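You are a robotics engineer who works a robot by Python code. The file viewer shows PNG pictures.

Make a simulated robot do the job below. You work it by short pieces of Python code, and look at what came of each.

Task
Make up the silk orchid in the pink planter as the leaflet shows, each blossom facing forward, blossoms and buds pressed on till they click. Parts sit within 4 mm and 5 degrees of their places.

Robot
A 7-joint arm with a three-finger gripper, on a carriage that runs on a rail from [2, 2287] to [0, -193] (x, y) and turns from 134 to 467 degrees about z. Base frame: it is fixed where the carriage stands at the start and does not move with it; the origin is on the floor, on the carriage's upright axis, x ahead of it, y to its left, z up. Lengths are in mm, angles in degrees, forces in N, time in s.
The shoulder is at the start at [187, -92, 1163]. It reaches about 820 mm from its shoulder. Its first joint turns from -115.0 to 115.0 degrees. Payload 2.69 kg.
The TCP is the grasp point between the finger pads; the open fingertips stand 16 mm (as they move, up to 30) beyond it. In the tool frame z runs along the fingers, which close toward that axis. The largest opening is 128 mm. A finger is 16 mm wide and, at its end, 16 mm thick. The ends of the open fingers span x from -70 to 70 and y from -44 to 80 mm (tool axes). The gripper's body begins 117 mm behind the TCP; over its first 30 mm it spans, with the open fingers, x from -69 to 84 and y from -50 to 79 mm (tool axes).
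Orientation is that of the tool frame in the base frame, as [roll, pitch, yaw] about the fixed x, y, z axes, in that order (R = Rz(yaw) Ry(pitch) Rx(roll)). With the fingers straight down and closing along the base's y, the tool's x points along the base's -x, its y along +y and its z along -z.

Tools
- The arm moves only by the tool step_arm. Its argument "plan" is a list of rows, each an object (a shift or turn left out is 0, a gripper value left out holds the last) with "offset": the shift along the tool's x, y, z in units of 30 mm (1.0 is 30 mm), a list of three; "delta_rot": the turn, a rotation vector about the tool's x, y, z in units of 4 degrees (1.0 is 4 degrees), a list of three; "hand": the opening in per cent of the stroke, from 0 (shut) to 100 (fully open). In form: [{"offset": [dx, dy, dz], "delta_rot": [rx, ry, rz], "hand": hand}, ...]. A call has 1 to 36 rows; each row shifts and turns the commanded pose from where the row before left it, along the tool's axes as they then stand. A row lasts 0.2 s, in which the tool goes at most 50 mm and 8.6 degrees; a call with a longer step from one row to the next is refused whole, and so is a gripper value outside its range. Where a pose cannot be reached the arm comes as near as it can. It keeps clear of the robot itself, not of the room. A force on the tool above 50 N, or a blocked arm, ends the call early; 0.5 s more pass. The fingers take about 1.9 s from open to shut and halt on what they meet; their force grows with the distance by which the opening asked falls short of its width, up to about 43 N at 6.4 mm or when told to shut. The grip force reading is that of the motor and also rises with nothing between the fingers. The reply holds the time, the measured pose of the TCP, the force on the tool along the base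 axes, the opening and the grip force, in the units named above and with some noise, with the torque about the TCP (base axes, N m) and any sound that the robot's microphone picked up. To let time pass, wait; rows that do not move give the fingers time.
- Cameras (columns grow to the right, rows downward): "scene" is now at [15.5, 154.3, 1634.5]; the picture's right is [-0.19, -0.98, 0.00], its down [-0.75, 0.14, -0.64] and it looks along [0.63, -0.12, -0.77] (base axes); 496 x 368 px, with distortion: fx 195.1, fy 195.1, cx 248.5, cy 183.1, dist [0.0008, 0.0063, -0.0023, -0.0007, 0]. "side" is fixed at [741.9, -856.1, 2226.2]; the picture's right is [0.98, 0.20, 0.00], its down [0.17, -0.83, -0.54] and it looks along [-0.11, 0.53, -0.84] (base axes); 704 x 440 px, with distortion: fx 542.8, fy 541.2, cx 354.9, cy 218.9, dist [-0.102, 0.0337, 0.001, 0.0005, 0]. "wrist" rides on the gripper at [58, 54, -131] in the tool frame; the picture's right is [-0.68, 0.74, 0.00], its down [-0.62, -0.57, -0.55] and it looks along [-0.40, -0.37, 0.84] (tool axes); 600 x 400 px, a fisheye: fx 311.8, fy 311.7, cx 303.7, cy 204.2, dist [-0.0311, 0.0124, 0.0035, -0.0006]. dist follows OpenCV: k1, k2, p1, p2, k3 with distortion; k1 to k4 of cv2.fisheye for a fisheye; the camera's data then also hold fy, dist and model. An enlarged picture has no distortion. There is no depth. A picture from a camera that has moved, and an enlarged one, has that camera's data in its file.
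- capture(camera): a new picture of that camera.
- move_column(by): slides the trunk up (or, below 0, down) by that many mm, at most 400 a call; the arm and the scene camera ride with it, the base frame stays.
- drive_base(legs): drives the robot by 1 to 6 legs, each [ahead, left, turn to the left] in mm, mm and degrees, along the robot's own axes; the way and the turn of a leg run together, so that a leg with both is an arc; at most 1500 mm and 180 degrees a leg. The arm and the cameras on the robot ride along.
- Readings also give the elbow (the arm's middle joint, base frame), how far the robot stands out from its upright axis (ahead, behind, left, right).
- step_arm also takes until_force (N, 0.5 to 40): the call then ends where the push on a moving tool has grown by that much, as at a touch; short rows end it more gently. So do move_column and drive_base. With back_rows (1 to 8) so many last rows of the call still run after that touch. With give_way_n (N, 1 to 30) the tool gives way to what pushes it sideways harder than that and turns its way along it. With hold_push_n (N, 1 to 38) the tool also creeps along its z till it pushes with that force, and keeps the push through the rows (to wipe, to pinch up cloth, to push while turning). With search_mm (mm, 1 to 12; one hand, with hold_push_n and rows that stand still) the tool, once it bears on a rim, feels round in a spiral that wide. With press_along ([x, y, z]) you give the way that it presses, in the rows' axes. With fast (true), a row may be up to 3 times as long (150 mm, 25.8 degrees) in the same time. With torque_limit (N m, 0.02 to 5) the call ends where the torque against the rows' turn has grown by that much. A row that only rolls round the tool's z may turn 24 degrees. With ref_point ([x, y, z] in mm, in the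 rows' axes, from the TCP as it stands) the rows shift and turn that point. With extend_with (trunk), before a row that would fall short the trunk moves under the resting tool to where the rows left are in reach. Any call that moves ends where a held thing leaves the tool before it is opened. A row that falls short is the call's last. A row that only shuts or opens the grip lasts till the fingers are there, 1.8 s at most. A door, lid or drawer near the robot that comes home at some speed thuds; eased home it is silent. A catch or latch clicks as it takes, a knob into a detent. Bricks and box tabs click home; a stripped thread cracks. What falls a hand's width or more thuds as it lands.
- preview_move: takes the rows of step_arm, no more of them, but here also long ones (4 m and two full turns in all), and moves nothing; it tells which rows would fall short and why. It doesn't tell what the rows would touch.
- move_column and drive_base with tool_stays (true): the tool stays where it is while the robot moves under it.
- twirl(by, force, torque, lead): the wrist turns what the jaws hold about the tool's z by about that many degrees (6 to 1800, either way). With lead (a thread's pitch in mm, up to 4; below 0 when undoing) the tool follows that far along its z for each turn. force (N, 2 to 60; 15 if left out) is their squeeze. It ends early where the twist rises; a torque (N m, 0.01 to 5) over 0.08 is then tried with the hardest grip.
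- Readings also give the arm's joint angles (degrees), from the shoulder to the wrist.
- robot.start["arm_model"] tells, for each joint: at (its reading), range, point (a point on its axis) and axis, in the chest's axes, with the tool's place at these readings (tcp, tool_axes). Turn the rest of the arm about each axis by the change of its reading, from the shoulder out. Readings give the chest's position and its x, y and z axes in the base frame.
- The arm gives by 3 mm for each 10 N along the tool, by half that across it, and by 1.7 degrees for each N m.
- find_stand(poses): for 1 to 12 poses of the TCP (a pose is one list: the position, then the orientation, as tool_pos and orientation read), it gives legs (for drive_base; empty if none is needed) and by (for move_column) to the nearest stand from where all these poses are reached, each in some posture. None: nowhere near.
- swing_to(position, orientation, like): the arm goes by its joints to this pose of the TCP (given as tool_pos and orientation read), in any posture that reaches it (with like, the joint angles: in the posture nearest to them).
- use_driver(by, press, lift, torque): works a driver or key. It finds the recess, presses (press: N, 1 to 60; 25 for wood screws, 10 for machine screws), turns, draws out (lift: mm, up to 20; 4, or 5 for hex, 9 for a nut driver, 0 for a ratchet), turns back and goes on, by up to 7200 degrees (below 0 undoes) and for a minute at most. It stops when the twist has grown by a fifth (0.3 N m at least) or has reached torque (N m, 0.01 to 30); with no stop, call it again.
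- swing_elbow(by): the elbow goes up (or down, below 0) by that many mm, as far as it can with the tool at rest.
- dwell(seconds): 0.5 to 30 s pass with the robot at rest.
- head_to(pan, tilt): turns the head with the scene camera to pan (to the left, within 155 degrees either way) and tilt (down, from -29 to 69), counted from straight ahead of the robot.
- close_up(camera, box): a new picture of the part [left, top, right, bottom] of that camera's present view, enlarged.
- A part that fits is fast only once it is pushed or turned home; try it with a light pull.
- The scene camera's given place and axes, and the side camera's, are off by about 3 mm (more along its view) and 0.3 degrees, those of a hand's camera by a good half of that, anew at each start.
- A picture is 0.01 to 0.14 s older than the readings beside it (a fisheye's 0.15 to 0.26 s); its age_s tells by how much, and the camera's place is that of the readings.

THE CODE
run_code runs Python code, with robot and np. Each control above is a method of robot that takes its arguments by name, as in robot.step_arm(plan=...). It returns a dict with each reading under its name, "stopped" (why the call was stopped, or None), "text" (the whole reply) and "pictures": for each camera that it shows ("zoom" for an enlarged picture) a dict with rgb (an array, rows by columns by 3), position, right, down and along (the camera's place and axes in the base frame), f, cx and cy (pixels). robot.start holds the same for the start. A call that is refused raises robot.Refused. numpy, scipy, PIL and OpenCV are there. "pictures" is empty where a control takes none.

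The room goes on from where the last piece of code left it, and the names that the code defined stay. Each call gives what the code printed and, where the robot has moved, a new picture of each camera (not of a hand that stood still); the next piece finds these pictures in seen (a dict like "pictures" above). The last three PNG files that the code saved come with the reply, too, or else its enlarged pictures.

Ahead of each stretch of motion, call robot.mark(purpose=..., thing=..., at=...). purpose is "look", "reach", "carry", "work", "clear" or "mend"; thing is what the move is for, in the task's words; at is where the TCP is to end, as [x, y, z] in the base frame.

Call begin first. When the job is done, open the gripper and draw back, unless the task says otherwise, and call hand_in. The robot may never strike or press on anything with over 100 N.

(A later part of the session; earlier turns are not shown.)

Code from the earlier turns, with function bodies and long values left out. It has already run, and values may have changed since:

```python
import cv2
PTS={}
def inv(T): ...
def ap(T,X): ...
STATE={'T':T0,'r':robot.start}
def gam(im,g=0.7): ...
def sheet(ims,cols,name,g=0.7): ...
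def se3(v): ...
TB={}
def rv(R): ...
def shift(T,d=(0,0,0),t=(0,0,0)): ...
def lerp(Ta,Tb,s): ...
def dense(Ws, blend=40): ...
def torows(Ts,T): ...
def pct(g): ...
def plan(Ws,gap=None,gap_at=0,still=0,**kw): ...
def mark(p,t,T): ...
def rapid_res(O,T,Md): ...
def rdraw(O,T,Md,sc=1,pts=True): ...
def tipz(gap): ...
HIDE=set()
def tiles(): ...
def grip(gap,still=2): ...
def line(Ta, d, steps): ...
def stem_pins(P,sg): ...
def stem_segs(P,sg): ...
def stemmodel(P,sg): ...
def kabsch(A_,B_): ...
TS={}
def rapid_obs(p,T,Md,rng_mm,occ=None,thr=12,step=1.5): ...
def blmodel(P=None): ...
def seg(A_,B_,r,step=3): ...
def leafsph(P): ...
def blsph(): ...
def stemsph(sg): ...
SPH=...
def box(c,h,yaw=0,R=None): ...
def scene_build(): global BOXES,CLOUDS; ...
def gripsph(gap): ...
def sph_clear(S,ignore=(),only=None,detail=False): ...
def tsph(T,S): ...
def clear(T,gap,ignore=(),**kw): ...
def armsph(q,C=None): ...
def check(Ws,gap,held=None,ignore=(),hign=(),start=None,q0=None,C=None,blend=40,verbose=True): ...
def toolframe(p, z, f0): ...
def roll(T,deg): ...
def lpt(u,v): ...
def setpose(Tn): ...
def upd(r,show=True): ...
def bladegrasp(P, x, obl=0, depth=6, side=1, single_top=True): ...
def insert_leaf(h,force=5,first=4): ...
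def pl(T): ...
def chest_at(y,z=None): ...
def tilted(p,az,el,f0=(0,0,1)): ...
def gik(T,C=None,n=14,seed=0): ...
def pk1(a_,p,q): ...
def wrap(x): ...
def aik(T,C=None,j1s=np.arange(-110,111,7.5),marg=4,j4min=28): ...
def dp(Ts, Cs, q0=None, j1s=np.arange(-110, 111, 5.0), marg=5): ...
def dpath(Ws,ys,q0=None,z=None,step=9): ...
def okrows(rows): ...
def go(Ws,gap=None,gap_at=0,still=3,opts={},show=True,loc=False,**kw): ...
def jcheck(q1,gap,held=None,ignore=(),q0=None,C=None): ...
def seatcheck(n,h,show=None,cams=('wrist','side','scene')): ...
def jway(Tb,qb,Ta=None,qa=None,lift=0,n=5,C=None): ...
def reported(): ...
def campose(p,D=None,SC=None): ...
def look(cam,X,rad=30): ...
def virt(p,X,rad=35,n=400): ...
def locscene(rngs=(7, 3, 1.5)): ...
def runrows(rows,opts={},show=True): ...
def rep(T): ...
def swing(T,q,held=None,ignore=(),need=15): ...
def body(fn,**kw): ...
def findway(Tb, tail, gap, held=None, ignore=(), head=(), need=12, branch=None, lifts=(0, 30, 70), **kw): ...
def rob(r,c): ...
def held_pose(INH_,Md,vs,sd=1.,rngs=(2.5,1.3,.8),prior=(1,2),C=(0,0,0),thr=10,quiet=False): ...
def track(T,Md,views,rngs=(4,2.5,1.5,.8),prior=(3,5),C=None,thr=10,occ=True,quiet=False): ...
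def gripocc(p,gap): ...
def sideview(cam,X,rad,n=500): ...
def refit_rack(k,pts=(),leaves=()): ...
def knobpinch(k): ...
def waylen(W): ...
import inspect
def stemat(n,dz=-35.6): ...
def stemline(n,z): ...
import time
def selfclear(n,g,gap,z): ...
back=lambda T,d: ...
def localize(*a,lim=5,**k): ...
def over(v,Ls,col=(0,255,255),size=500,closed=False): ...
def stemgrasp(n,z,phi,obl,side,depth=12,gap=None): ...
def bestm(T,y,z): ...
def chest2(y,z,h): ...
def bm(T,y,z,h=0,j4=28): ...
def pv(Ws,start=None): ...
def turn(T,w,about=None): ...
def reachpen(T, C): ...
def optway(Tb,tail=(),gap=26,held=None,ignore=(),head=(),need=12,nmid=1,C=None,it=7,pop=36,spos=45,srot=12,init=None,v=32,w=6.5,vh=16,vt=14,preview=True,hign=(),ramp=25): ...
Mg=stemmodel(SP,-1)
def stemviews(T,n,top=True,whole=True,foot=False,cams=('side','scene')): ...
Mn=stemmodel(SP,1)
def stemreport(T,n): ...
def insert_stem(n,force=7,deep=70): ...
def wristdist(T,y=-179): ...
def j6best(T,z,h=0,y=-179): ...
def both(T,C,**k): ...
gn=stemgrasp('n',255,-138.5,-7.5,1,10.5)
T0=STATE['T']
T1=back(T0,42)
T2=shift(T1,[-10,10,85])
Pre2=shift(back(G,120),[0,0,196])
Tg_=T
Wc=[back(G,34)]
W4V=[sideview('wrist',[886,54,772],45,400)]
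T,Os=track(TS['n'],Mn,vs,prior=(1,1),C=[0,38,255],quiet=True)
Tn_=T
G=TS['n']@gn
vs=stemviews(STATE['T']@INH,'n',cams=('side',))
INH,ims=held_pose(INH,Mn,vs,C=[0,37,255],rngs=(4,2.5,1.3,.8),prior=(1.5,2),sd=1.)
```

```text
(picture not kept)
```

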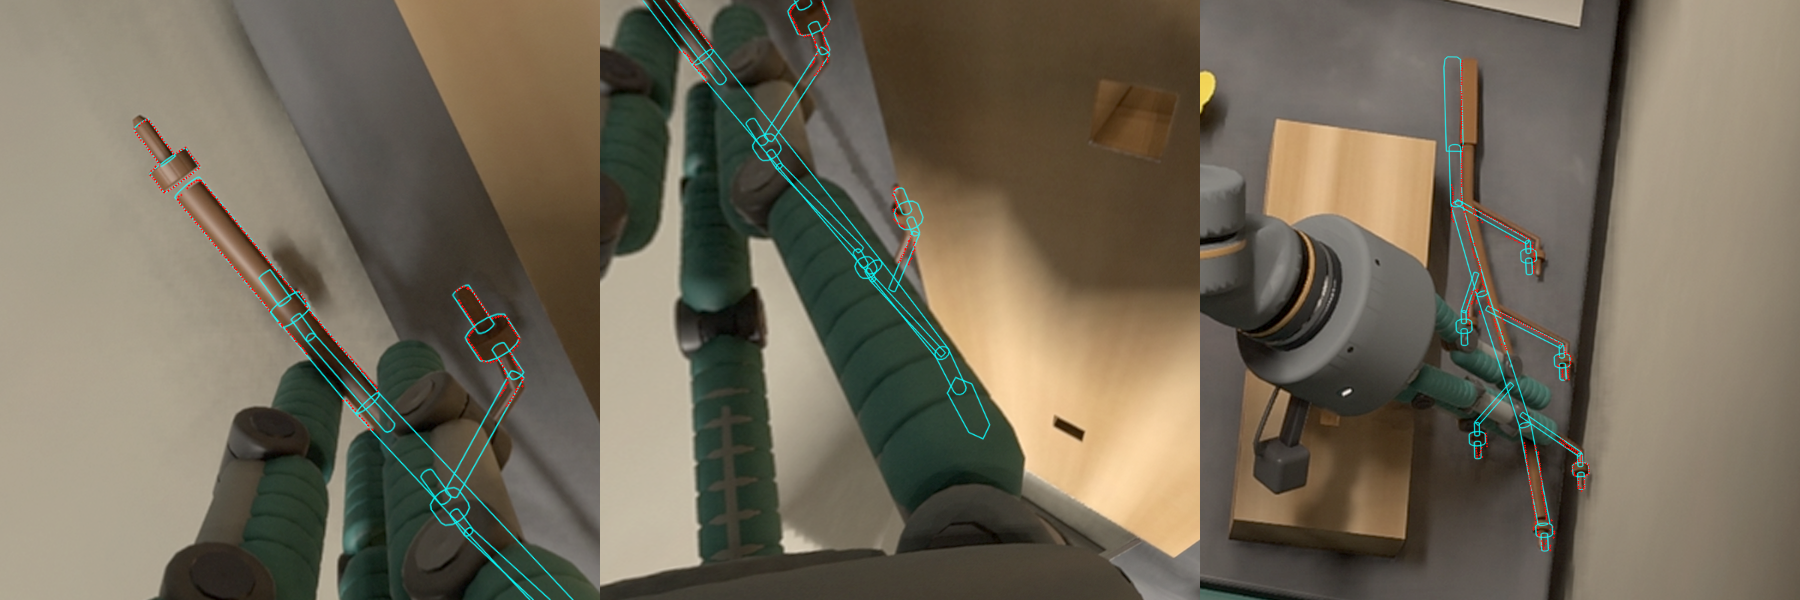

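```python
def refit_held(INH0,Md,vs,C,starts,rngs=(4,2.5,1.3,.8),prior=(1.5,2),sd=1.):
    T0=STATE['T'].copy();res=[]
    for s in starts:
        setpose(T0);Cc=se3([*C,0,0,0]);I=INH0@Cc@se3(s)@inv(Cc)
        I,ims=held_pose(I,Md,vs,C=C,rngs=rngs,prior=prior,sd=sd,quiet=True);Tn=STATE['T'].copy()
        sc=0
        for p in vs:
            O=rapid_obs(p,Tn@I,Md,1.3,gripocc(p,p['gap']),thr=10);r=rapid_res(O,Tn@I,Md);sc+=np.exp(-r**2/4).sum()
        res.append((sc,I,ims,Tn))
    print('   scores',[round(r[0]) for r in res]);sc,I,ims,Tn=max(res,key=lambda r:r[0]);setpose(Tn);return I,ims
I0=inv(STATE['T'])@TS['n']
INH,ims=refit_held(I0,Mn,vs,[0,37,255],[[0,1.5,0,a,b,0] for a in (1.5,3) for b in (-2,0,2)])
D=inv(I0)@INH;print(np.degrees(rv(D[:3,:3])),ap(INH,stemline('n',255)[0]),(STATE['T']@INH)[:3,3])
sheet([cv2.resize(i,(600,600)) for i in ims],3,'a.png')
Pl=stemat('n',-36)@inv(INH);print([j6best(Pl,z) for z in (1120,1150,1180,1210)],ap(Pl,[0,0,-280]))
```

```text
scores [549, 569, 589, 548, 554, 433]
[ 0.86 -0.27 -1.45] [-0.37  2.53 18.71] [889.09 -30.76 767.63]
[np.float64(162.1), np.float64(161.0), np.float64(161.4), 999] [ 715.   -227.49 1076.92]
at 215 s; pictures: a.png
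```

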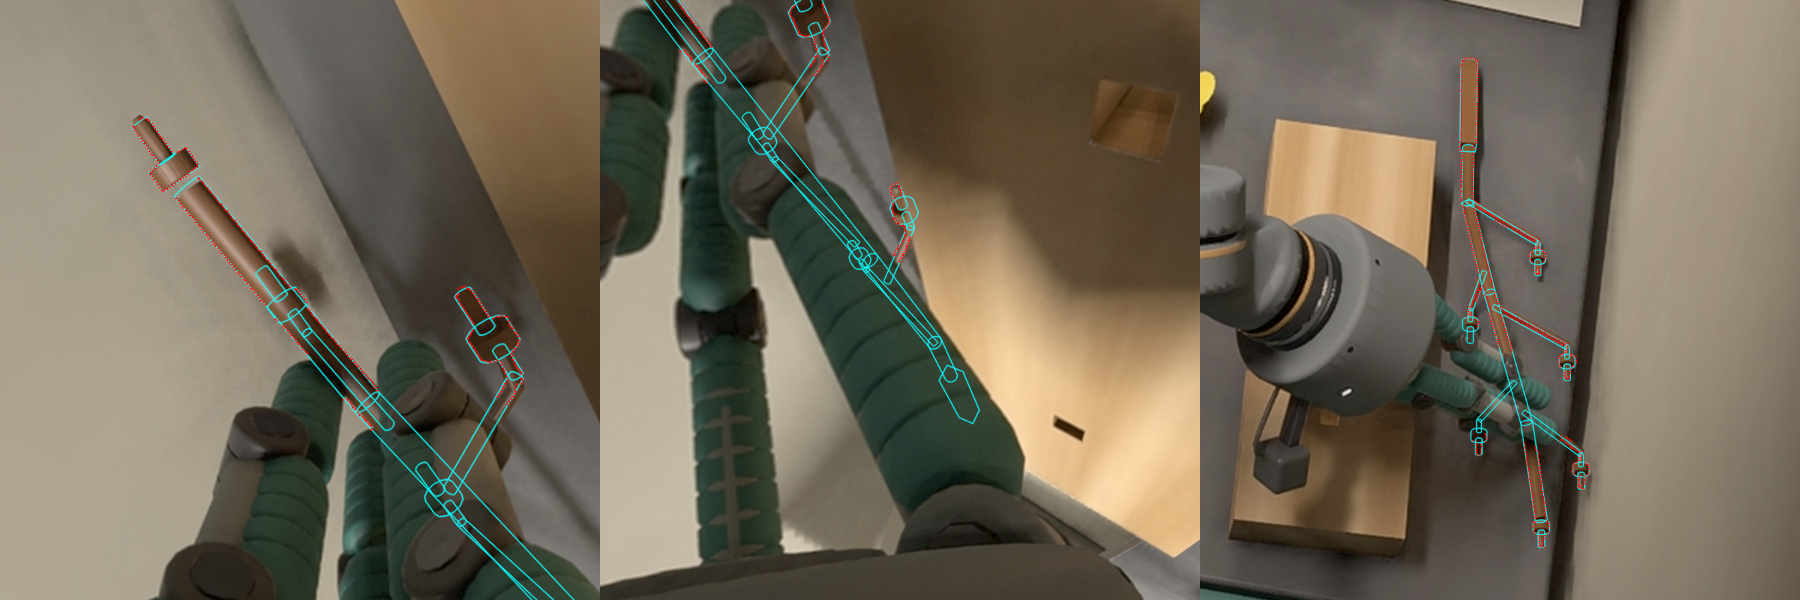

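```python
heldn=tsph(INH,SPH['n']);T0=STATE['T'];L1=shift(T0,[-6,0,22])
print([sph_clear(tsph(T,heldn),('stem_n',),detail=True) for T in (T0,lerp(T0,L1,.5),L1,shift(L1,[0,0,25]))],okrows(plan([L1],v=10)))
go([L1],v=10,still=0)
body(robot.move_column,by=160)
locscene()
vs=stemviews(STATE['T']@INH,'n')
INH,ims=held_pose(INH,Mn,vs,C=[0,37,255],rngs=(6,4,2.5,1.3,.8),prior=(1,1.5),sd=1.5)
sheet([cv2.resize(i,(480,480)) for i in ims],4,'a.png')
Pl=stemat('n',-36)@inv(INH);print([j6best(Pl,z) for z in (1120,1150,1180,1210)],ap(Pl,[0,0,-280]))
```

```text
[{'table': -0.3, 'wall': -5.0}, {'table': 10.7, 'wall': -2.0}, {'wall': 1.0, 'sr': 14.9}, {'wall': 1.0}] (True, 'every row is in reach')
t 215.8 pos [932.8, -281.3, 830.9] F [-0.6, 0.4, 0.2] M [-0.03, 0.01, -0.04] gap 14.1 gf 42.7 q [3, 8, 71, 38, -146, -29, 48] 
   pose [ 932.23 -280.05  831.89] err [ 0.28 -0.38 -0.14] [ 0.01  0.05 -0.08]
t 218.2 pos [933.4, -280.6, 991.1] F [0.7, -0.1, 0.6] M [-0.04, 0.02, 0.01] gap 14.1 gf 43.0 q [3, 8, 71, 38, -146, -28, 47] 
   chest [0.2, -179.2, 1157.9] base [4.9, -179.6, -0.4] 
   head camera offset [ 0.96  0.58  0.95 -0.05  0.07  0.02] med 0.3 609
   held: in hand [ 0.09 -0.03 -0.07 -0.04 -0.04  0.15] hand [-1.73  0.67 -0.51  0.01 -0.08 -0.13] sd [0.06 0.08 0.05 0.06 0.06 0.11 0.12 0.12 0.21] med 0.75 1608
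[np.float64(161.3), np.float64(160.1), np.float64(160.5), 999] [ 714.3 -228.  1077. ]
at 218 s; pictures: scene, wrist, side, z.png, a.png
```

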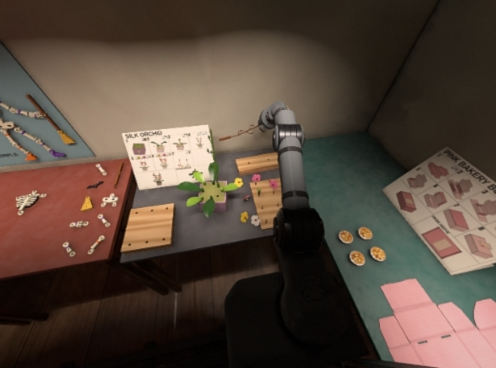

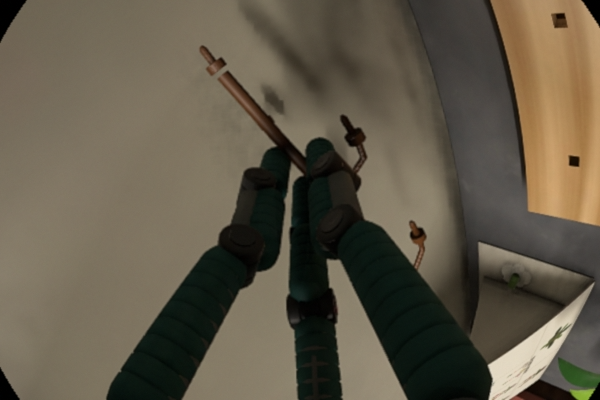

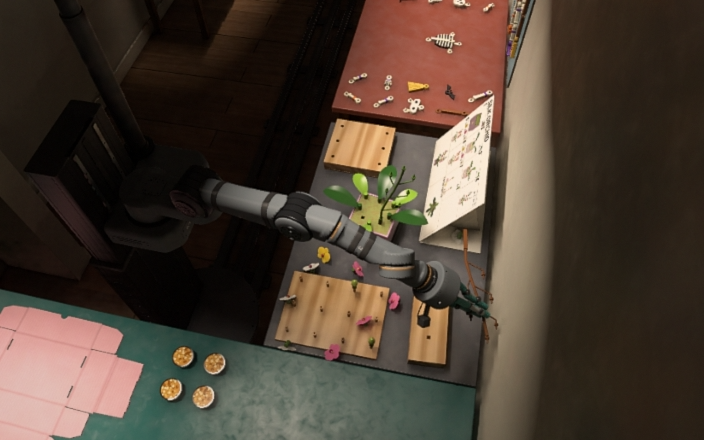

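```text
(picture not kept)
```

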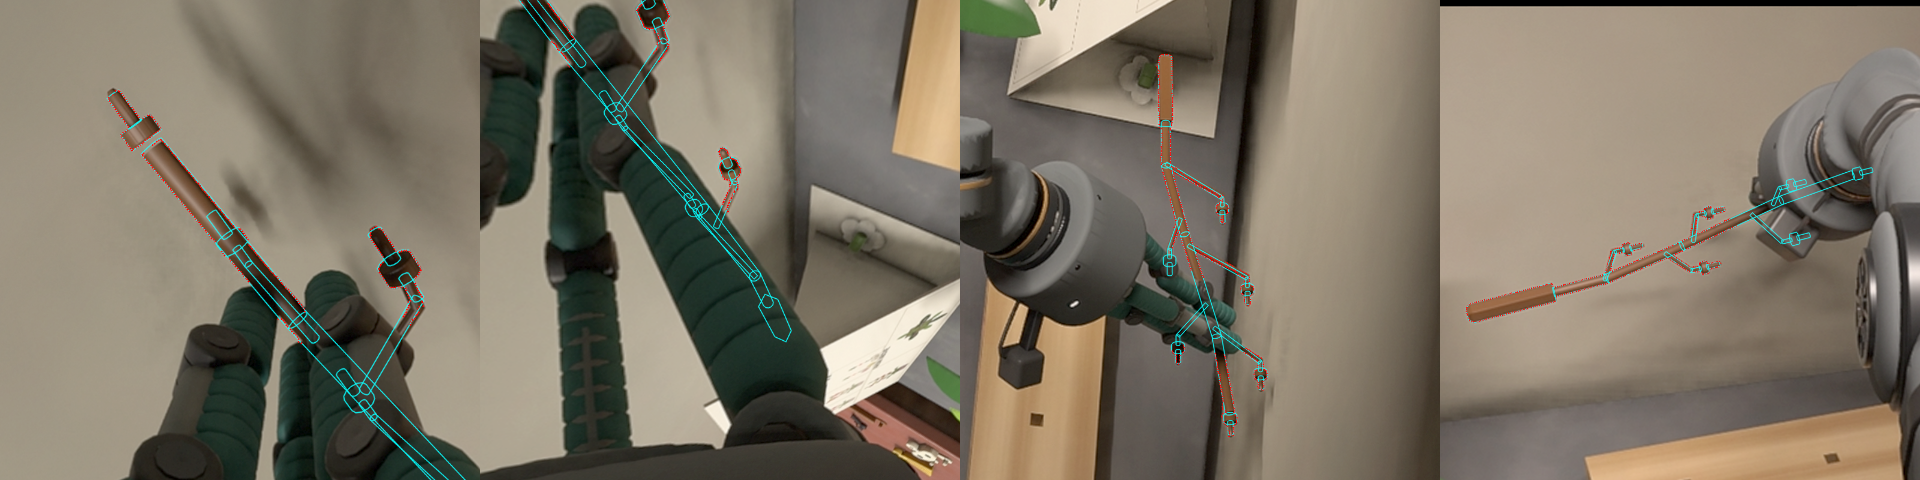

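```python
Tkeep=STATE['T'].copy();localize()
W4V=[sideview('wrist',[886,54,772],45,400)]
heldn=tsph(INH,SPH['n'])
for yaw in (0,-1,-1.5,-2):
    Pl=turn(stemat('n',-36),[0,0,yaw])@inv(INH);print(yaw,[j6best(shift(Pl,[0,0,h]),1158) for h in (0,48,70)])
Pl=turn(stemat('n',-36),[0,0,-1.5])@inv(INH);Ph=shift(Pl,[0,0,48]);Pm=turn(shift(Ph,[-3,-6,20]),[0,0,-3]);T0=STATE['T']
ini=[shift(lerp(T0,Pm,.3),[-10,-40,30]),shift(lerp(T0,Pm,.68),[-60,-30,85])];t0=time.time()
W,args=optway(Pm,[Ph],15,heldn,('stem_n','wall'),need=22,init=ini,it=5,pop=22,spos=22,srot=6,v=30,w=5);print(waylen(W),time.time()-t0)
check(W,15,heldn,('stem_n',),blend=args['blend'])
```

```text
seen: shift [-0.56 -0.66 -0.37] [ 0.    0.08 -0.09] sd [0.37 0.56 0.7 ] n 96 / 96 sr:76 sr1:20
0 [np.float64(160.1), np.float64(161.9), np.float64(163.7)]
-1 [np.float64(155.3), np.float64(157.1), np.float64(158.5)]
-1.5 [np.float64(153.2), np.float64(155.0), np.float64(156.4)]
-2 [np.float64(151.4), np.float64(153.2), np.float64(154.4)]
   way 1 len 899 pen 0 ('planter', np.float64(24.6)) [[814.0, -211.0, 1038.0], [597.0, -61.0, 1132.0], [556.0, -0.0, 1137.0]]
(515, 165) 23.290789365768433
  leg 0 {'hand': (24.6, 'wall', 0.0), 'held': (1.7, 'wall', 0.0)}
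  leg 1 {}
  leg 2 {'held': (24.2, 'planter', 2.79)}
  leg 3 {'held': (6.8, 'planter', 4.0)}
  ik err 0.2 q [   9.   -6.   69.   55.  -41. -161.  -69.]
at 218 s; pictures: scene, wrist, side, z.png
```

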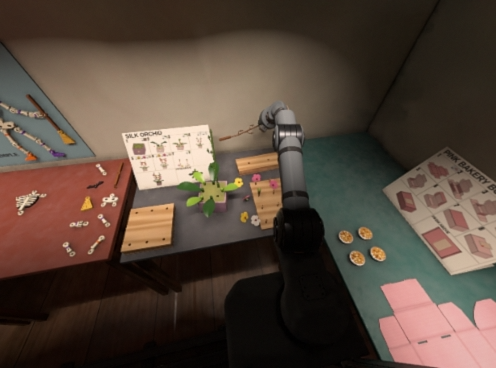

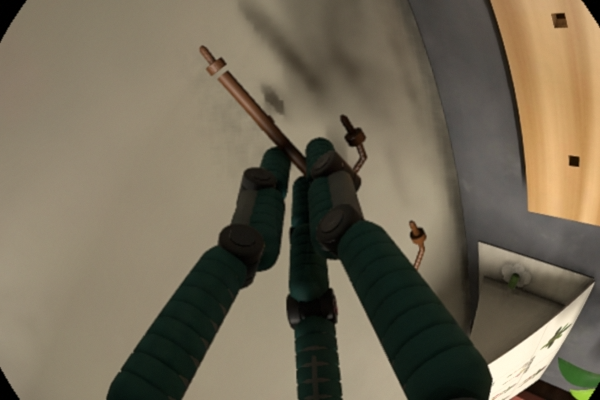

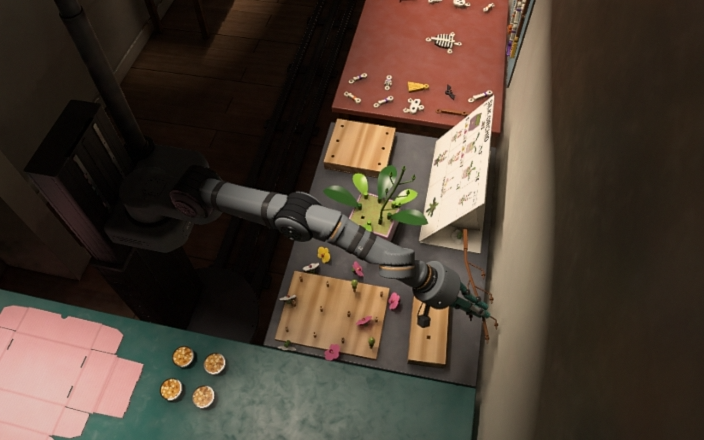

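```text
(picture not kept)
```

```python
D,par=dense([STATE['T']]+W,args['blend']);print([round(sph_clear(tsph(T,heldn),only=('wall',))[0]) for T in D[:40:4]],[round(sph_clear(tsph(T,heldn),only=('stem_g','A','c','leaflet'))[0]) for T in D[::12]])
print(okrows(plan(W+[shift(Pl,[0,0,-4])],v=args['v']+[8],w=5,blend=args['blend']+[5])))
go(W,**args);locscene()
vs=stemviews(STATE['T']@INH,'n',foot=True)
INH,ims=held_pose(INH,Mn,vs,C=[0,37,255],rngs=(6,4,2.5,1.3,.8),prior=(1,1.5),sd=1.5)
stemreport(STATE['T']@INH,'n')
sheet([cv2.resize(i,(480,480)) for i in ims],4,'a.png')
```

```text
[2, 7, 12, 17, 22, 27, 32, 37, 43, 49] [42, 47, 65, 55, 44, 40, 35, 45, 52, 47, 49, 53, 53, 49, 49, 42, 45, 58, 63, 66, 69, 55, 41, 30, 22]
(True, 'every row is in reach')
t 222.7 pos [651.3, -99.3, 1107.3] F [0.2, -0.3, -0.4] M [0.03, -0.04, -0.01] gap 13.6 gf 43.3 q [-2, 30, 58, 96, -56, -121, -73] 
t 226.5 pos [557.9, 4.8, 1114.0] F [0.0, 0.22, -0.16] M [-0.01, 0.0, 0.02] gap 13.6 gf 43.4 q [9, -7, 69, 55, -42, -161, -69] 
   pose [ 558.65    5.57 1116.62] err [-0.52 -0.3  -0.36] [-0.03 -0.06  0.  ]
   head camera offset [ 0.77  0.65  1.05 -0.06  0.07  0.02] med 0.3 578
   held: in hand [ 0.53  0.37 -0.46 -0.81  0.37 -0.95] hand [-0.49 -1.92  2.1   0.3   0.27  0.02] sd [0.08 0.1  0.07 0.07 0.08 0.18 0.16 0.08 0.15] med 1.31 1472
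n foot-hole [-0.6  -1.   10.76] rot err [-0.38 -0.65 -2.11]
at 227 s; pictures: scene, wrist, side, z.png, a.png
```

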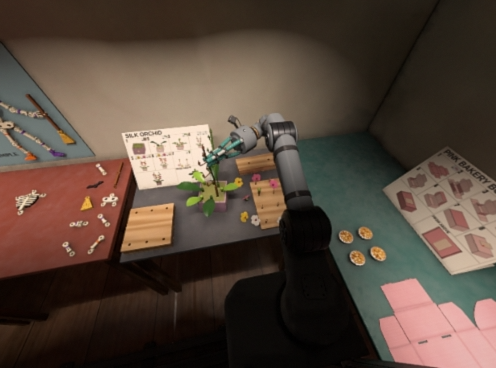

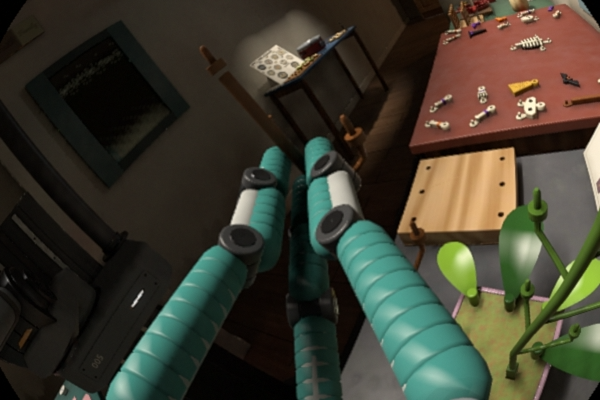

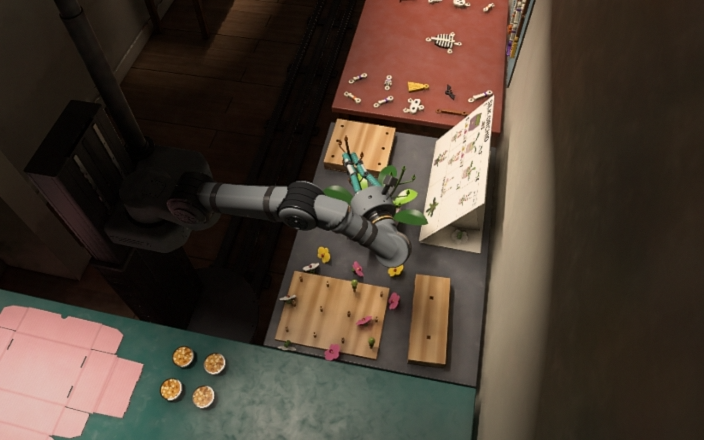

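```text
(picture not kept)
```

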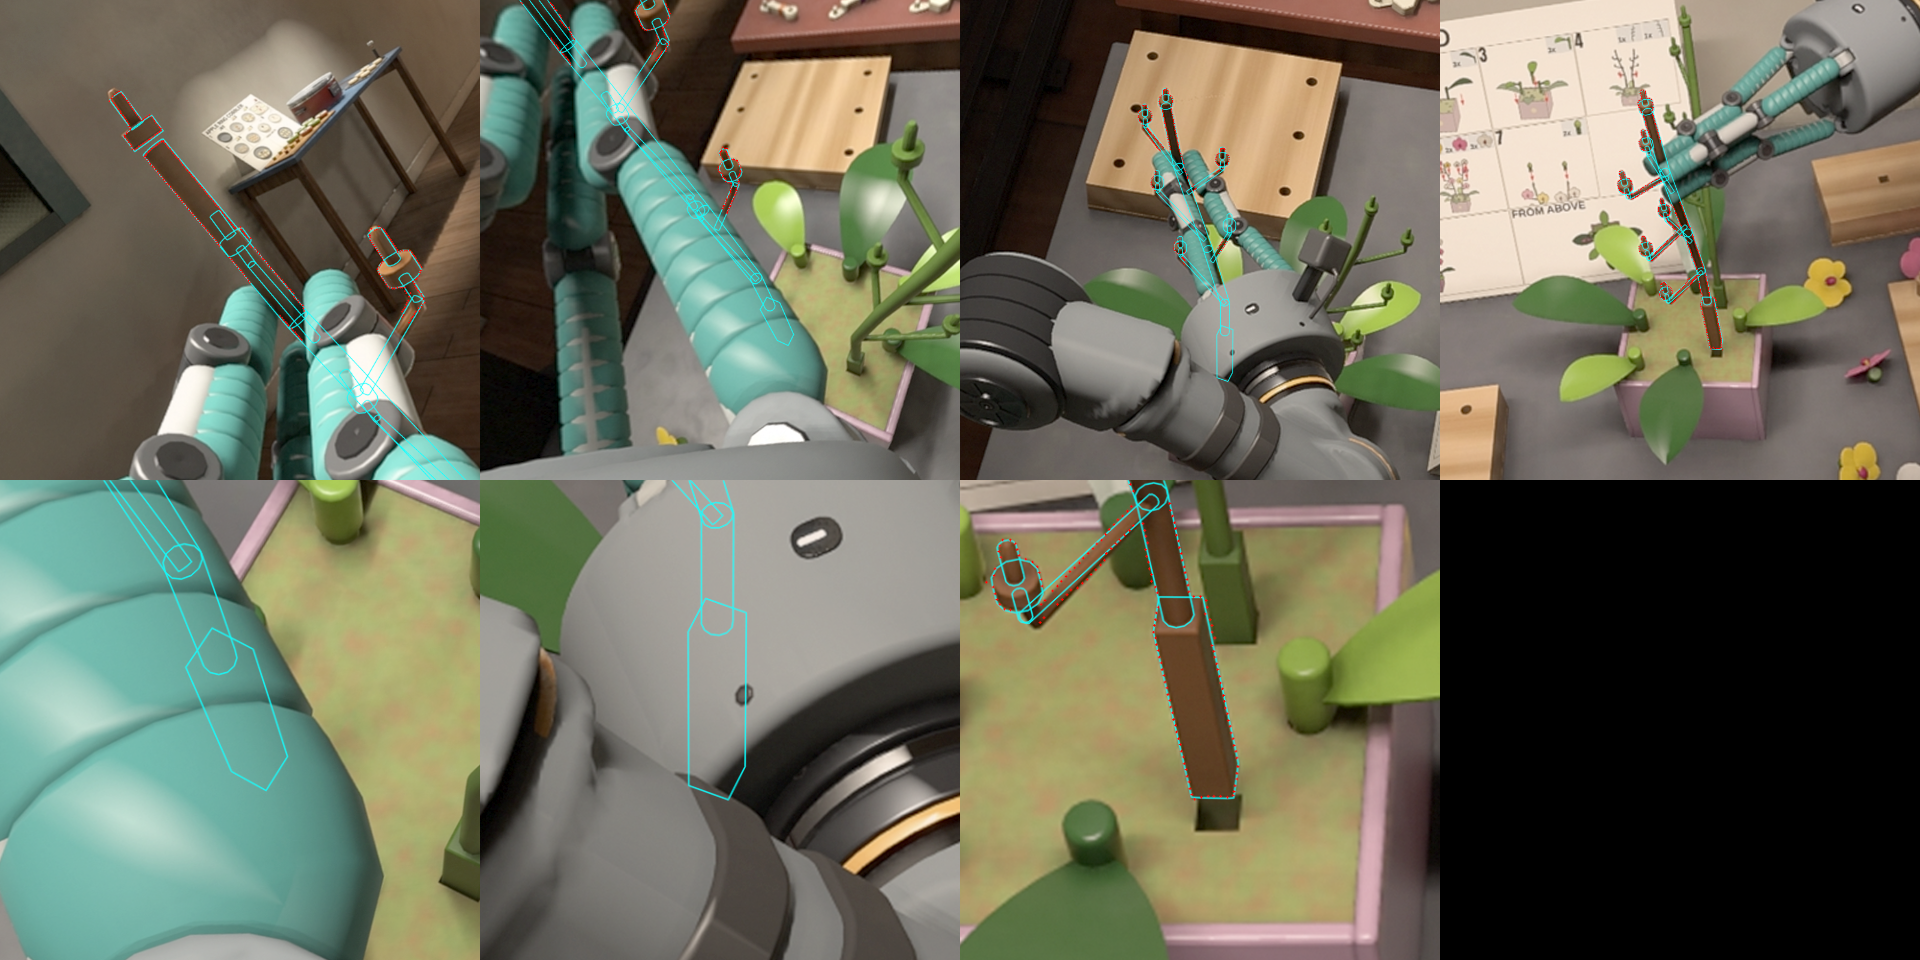

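```python
ext=[v for v in vs if v['cam']!='wrist']
T,Os=track(STATE['T']@INH,Mn,ext,prior=(2,1.5),C=[0,20,170],quiet=True,rngs=(2.5,1.3,.8));stemreport(T,'n');Text=T
Tk=STATE['T'].copy();localize();stemreport(STATE['T']@INH,'n');print(STATE['T'][:3,3],reported()[:3,3])
v=sideview('scene',PTS['SR']+[0,0,8],25);sq=ap(stemat('n',0),np.array([[5.3,5.3,0],[-5.3,5.3,0],[-5.3,-5.3,0],[5.3,-5.3,0],[5.3,5.3,0.]]))
sheet([over(v,[sq,ap(T,np.array([[0,0,40],[0,0,-T[2,3]+PTS['SR'][2]]]))])]+[cv2.resize(rdraw(O,T,Mn),(500,500)) for O in Os[:2]],3,'a.png')
```

```text
n foot-hole [-0.61 -1.05 10.63] rot err [-0.5  -0.61 -1.41]
   seen: shift [0.66 0.69 0.52] [-0.37 -0.3  -0.34] sd [0.67 0.88 0.48] n 249 / 259 lr:160 lr1:23 lr2:23 lr3:24 lr4:19
n foot-hole [ 1.45 -2.15 11.4 ] rot err [-0.75 -0.96 -2.45]
[ 556.8     7.14 1116.18] [ 557.44    4.88 1115.78]
at 227 s; pictures: a.png
```

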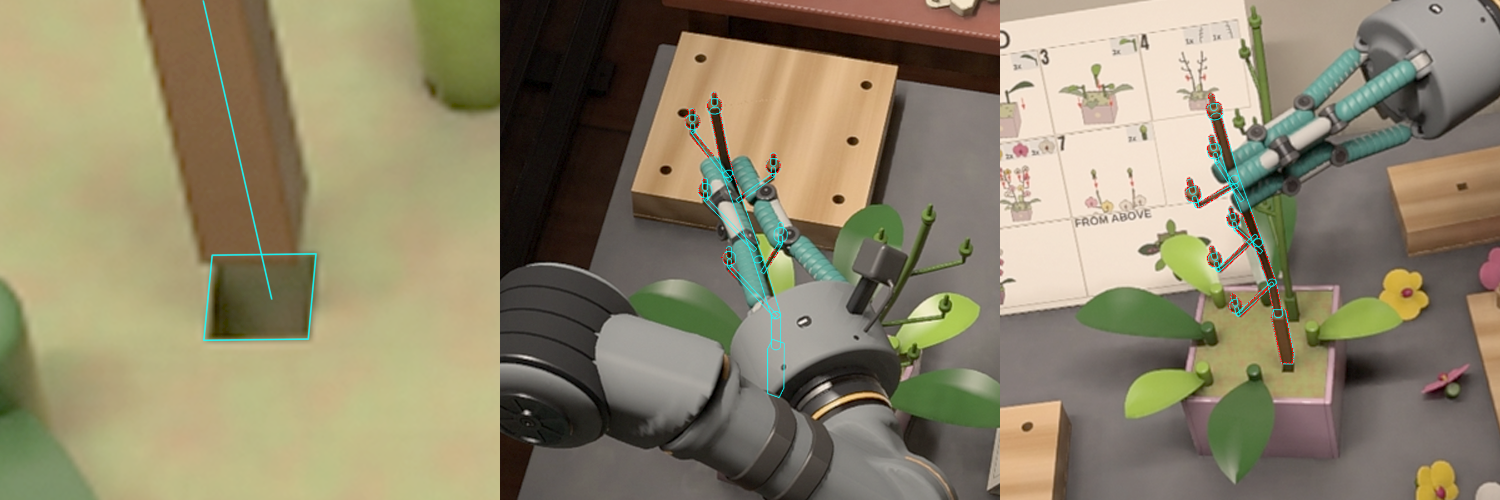

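```python
setpose(Tk);INH=inv(STATE['T'])@Text
def insert_stem(n,force=7,deep=42,yaw=0):
    Tb=turn(stemat(n,0),[0,0,yaw])@inv(INH)
    Ts=[lerp(STATE['T'],shift(Tb,[0,0,4]),s) for s in(.5,1)]+line(Tb,[0,0,-1],[-3,-2,-1,0,1.5,3,5,7]+list(np.arange(10,30,4))+list(np.arange(29,deep,2.5)))
    ok,t=okrows(torows(Ts,STATE['T']));assert ok,t
    r=runrows(torows(Ts,STATE['T']),{'until_force':force});stemreport(STATE['T']@INH,n)
mark('work','brown stem',stemat('n',-36)@inv(INH))
insert_stem('n',yaw=-1.1)
vs=stemviews(STATE['T']@INH,'n',top=False,foot=True);ext=[v for v in vs if v['cam']!='wrist']
T,Os=track(STATE['T']@INH,Mn,ext,prior=(2,1.5),C=[0,20,170],quiet=True,rngs=(4,2.5,1.3,.8));stemreport(T,'n')
sheet([cv2.resize(rdraw(O,T,Mn),(480,480)) for O in Os],4,'a.png')
```

```text
t 231.3 pos [562.6, 2.9, 1069.2] F [-1.0, -0.2, 2.7] M [-0.01, 0.07, 0.01] gap 14.2 gf 42.3 q [16, -15, 80, 43, -41, -160, -68] 
STOPPED stopped in row 21: the force on the tool changed by as much as was ask
n foot-hole [  4.62  -3.35 -35.93] rot err [-0.13 -0.21 -1.59]
n foot-hole [ -0.44  -0.24 -36.23] rot err [-0.01  0.45 -1.17]
at 231 s; pictures: scene, wrist, side, z.png, a.png
```

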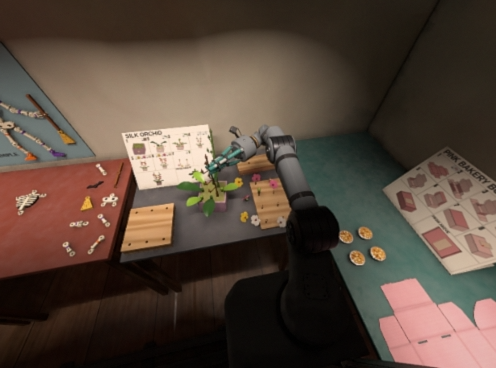

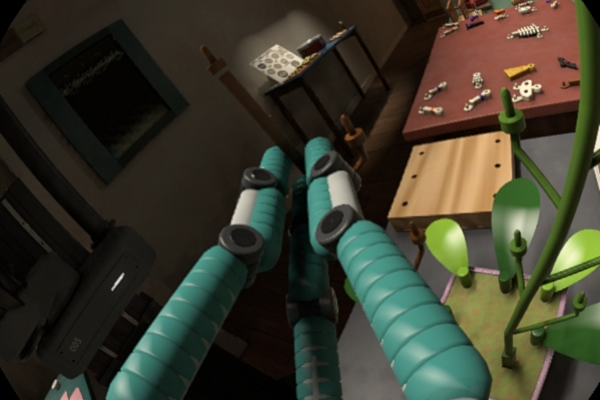

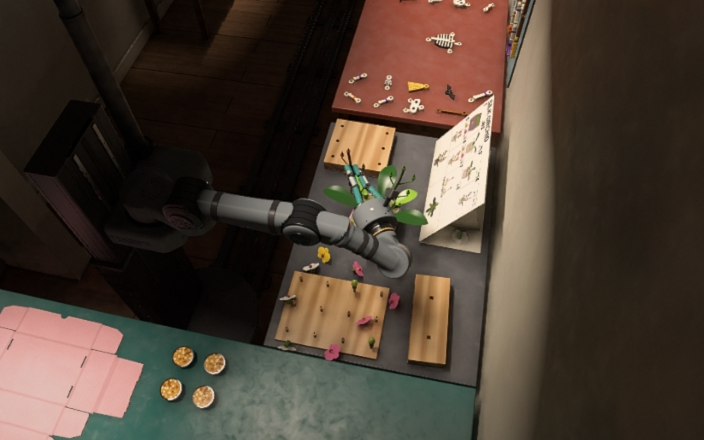

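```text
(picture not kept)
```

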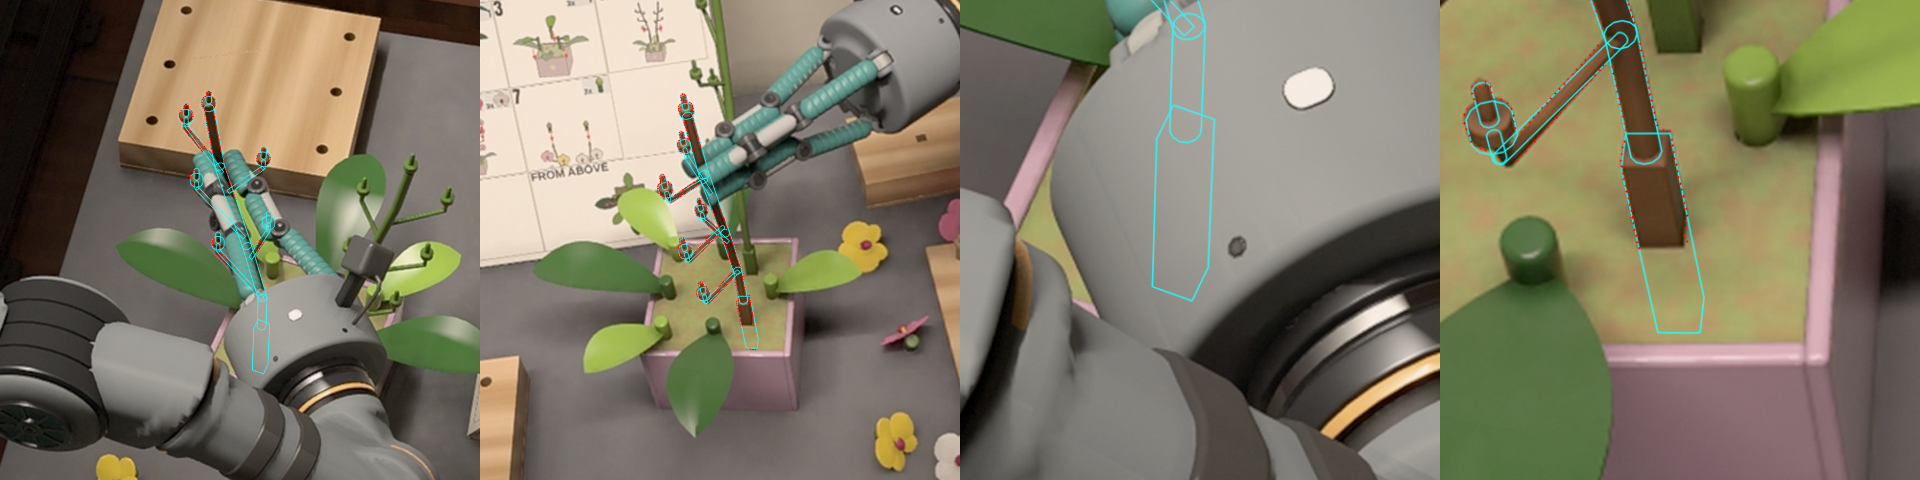

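```python
HIDE.add('SR');setpose(shift(STATE['T'],[0,0,0]));STATE['T']=T@inv(INH);TS['n']=T;scene_build()
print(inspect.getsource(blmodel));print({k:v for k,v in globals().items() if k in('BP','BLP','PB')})
print(SPH['bl'].shape,SPH['bl'][:,3].round(1).tolist()[:80])
for k,T in TB.items(): print(k,T[:3,3].round(1),'x',T[:3,0].round(2),'z',T[:3,2].round(2))
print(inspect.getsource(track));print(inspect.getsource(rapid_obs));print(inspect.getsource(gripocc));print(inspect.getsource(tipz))
```

```text
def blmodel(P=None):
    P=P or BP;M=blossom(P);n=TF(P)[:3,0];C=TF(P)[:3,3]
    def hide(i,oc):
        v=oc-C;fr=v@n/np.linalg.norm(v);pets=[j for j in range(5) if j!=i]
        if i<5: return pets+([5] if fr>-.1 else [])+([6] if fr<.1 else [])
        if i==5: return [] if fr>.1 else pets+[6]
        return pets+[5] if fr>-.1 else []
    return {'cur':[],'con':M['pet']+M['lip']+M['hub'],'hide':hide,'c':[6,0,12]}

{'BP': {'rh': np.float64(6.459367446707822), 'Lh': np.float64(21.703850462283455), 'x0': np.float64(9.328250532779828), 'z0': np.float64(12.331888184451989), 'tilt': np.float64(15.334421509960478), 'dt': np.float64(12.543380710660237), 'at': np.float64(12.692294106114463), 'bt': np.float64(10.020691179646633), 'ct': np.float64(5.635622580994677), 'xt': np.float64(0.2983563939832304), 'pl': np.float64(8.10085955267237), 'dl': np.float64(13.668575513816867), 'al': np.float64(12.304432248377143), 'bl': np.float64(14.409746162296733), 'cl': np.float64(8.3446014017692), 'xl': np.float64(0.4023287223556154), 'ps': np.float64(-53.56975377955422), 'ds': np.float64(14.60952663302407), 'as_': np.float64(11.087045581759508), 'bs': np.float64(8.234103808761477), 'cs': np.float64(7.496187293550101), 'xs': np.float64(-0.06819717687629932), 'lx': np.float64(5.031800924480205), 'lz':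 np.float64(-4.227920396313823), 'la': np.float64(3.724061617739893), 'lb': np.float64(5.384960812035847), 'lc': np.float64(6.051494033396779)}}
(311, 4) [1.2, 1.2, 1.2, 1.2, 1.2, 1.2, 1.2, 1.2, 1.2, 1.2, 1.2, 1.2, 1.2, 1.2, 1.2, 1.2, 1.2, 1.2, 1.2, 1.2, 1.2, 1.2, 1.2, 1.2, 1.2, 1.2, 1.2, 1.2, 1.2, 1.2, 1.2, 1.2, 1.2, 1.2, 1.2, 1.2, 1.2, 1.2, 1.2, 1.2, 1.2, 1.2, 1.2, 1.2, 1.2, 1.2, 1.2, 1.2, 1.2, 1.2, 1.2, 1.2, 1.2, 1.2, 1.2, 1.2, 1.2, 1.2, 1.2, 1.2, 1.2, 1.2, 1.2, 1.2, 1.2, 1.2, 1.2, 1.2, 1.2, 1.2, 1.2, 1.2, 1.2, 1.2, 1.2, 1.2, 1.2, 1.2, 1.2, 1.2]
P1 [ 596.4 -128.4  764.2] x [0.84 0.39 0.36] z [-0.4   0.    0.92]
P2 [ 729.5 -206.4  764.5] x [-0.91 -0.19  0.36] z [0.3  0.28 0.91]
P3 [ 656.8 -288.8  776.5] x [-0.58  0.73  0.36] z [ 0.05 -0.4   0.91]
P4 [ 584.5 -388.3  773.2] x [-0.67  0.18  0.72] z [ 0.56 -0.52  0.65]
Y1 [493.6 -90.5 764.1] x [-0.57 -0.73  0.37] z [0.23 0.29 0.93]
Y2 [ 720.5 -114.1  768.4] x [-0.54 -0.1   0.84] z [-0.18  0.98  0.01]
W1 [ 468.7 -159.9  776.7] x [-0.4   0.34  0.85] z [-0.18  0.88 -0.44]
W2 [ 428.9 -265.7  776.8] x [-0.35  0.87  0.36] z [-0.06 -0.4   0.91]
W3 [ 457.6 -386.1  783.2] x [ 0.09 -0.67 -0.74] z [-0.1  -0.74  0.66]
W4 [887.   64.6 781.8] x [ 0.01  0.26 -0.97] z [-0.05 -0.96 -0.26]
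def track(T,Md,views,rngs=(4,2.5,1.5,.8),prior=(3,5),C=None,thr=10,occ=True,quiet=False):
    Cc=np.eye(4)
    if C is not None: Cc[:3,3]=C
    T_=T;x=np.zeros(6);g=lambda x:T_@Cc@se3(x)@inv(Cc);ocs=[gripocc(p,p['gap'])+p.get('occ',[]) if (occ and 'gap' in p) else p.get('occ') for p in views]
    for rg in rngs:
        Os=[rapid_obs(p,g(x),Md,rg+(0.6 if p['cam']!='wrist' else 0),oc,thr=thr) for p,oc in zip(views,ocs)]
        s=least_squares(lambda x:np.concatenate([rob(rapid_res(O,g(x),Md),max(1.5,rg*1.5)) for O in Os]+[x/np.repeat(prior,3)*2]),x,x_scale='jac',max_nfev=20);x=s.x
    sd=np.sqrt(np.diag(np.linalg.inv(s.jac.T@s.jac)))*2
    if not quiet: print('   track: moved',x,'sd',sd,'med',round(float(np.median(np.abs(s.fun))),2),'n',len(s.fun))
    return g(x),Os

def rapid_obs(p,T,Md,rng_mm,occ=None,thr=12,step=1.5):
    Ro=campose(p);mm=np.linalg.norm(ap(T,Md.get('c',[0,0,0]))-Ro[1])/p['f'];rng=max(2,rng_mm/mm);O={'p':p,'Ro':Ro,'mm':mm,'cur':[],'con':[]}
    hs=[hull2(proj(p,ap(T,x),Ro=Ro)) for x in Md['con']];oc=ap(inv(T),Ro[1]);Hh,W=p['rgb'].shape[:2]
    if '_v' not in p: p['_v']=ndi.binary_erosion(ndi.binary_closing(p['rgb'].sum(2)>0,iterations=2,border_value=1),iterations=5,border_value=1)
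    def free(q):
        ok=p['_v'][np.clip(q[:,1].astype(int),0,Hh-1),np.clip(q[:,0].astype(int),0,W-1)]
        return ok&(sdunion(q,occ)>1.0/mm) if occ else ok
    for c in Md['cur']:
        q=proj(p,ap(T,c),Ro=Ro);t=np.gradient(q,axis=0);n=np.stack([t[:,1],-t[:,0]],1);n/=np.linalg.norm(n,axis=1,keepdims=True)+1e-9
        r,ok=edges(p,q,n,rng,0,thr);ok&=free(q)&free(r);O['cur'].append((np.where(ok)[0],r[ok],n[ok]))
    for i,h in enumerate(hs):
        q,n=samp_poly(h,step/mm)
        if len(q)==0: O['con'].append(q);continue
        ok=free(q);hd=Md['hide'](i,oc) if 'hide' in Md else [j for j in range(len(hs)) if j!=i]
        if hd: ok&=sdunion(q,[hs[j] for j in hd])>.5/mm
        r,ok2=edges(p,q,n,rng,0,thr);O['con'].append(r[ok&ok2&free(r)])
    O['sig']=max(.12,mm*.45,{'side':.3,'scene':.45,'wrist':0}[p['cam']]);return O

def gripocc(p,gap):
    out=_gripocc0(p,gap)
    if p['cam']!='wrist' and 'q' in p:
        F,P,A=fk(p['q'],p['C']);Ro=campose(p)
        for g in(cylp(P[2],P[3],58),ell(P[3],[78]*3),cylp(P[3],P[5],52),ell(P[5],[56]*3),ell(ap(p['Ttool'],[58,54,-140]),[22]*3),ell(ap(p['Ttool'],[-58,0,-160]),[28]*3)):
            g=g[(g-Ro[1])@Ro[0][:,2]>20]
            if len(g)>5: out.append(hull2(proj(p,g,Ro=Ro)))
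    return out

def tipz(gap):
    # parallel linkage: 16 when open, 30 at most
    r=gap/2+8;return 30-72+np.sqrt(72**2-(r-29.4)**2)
at 231 s; pictures: none, as the robot has not moved
```

```python
Mb=blmodel();ims=[]
for k,T in TB.items():
    for cam in ('side','scene'):
        v=sideview(cam,ap(T,[5,0,12]),38,300)
        if v is None: continue
        O=rapid_obs(v,T,Mb,1,[],thr=10);im=rdraw(O,T,Mb);im=cv2.resize(im,(300,300));cv2.putText(im,k+' '+cam,(4,16),0,.55,(255,255,0),1);ims.append(im)
ims.append(cv2.resize(gam(W4V[0]['rgb']),(300,300)))
sheet(ims,6,'a.png')
```

```text
at 231 s; pictures: a.png
```

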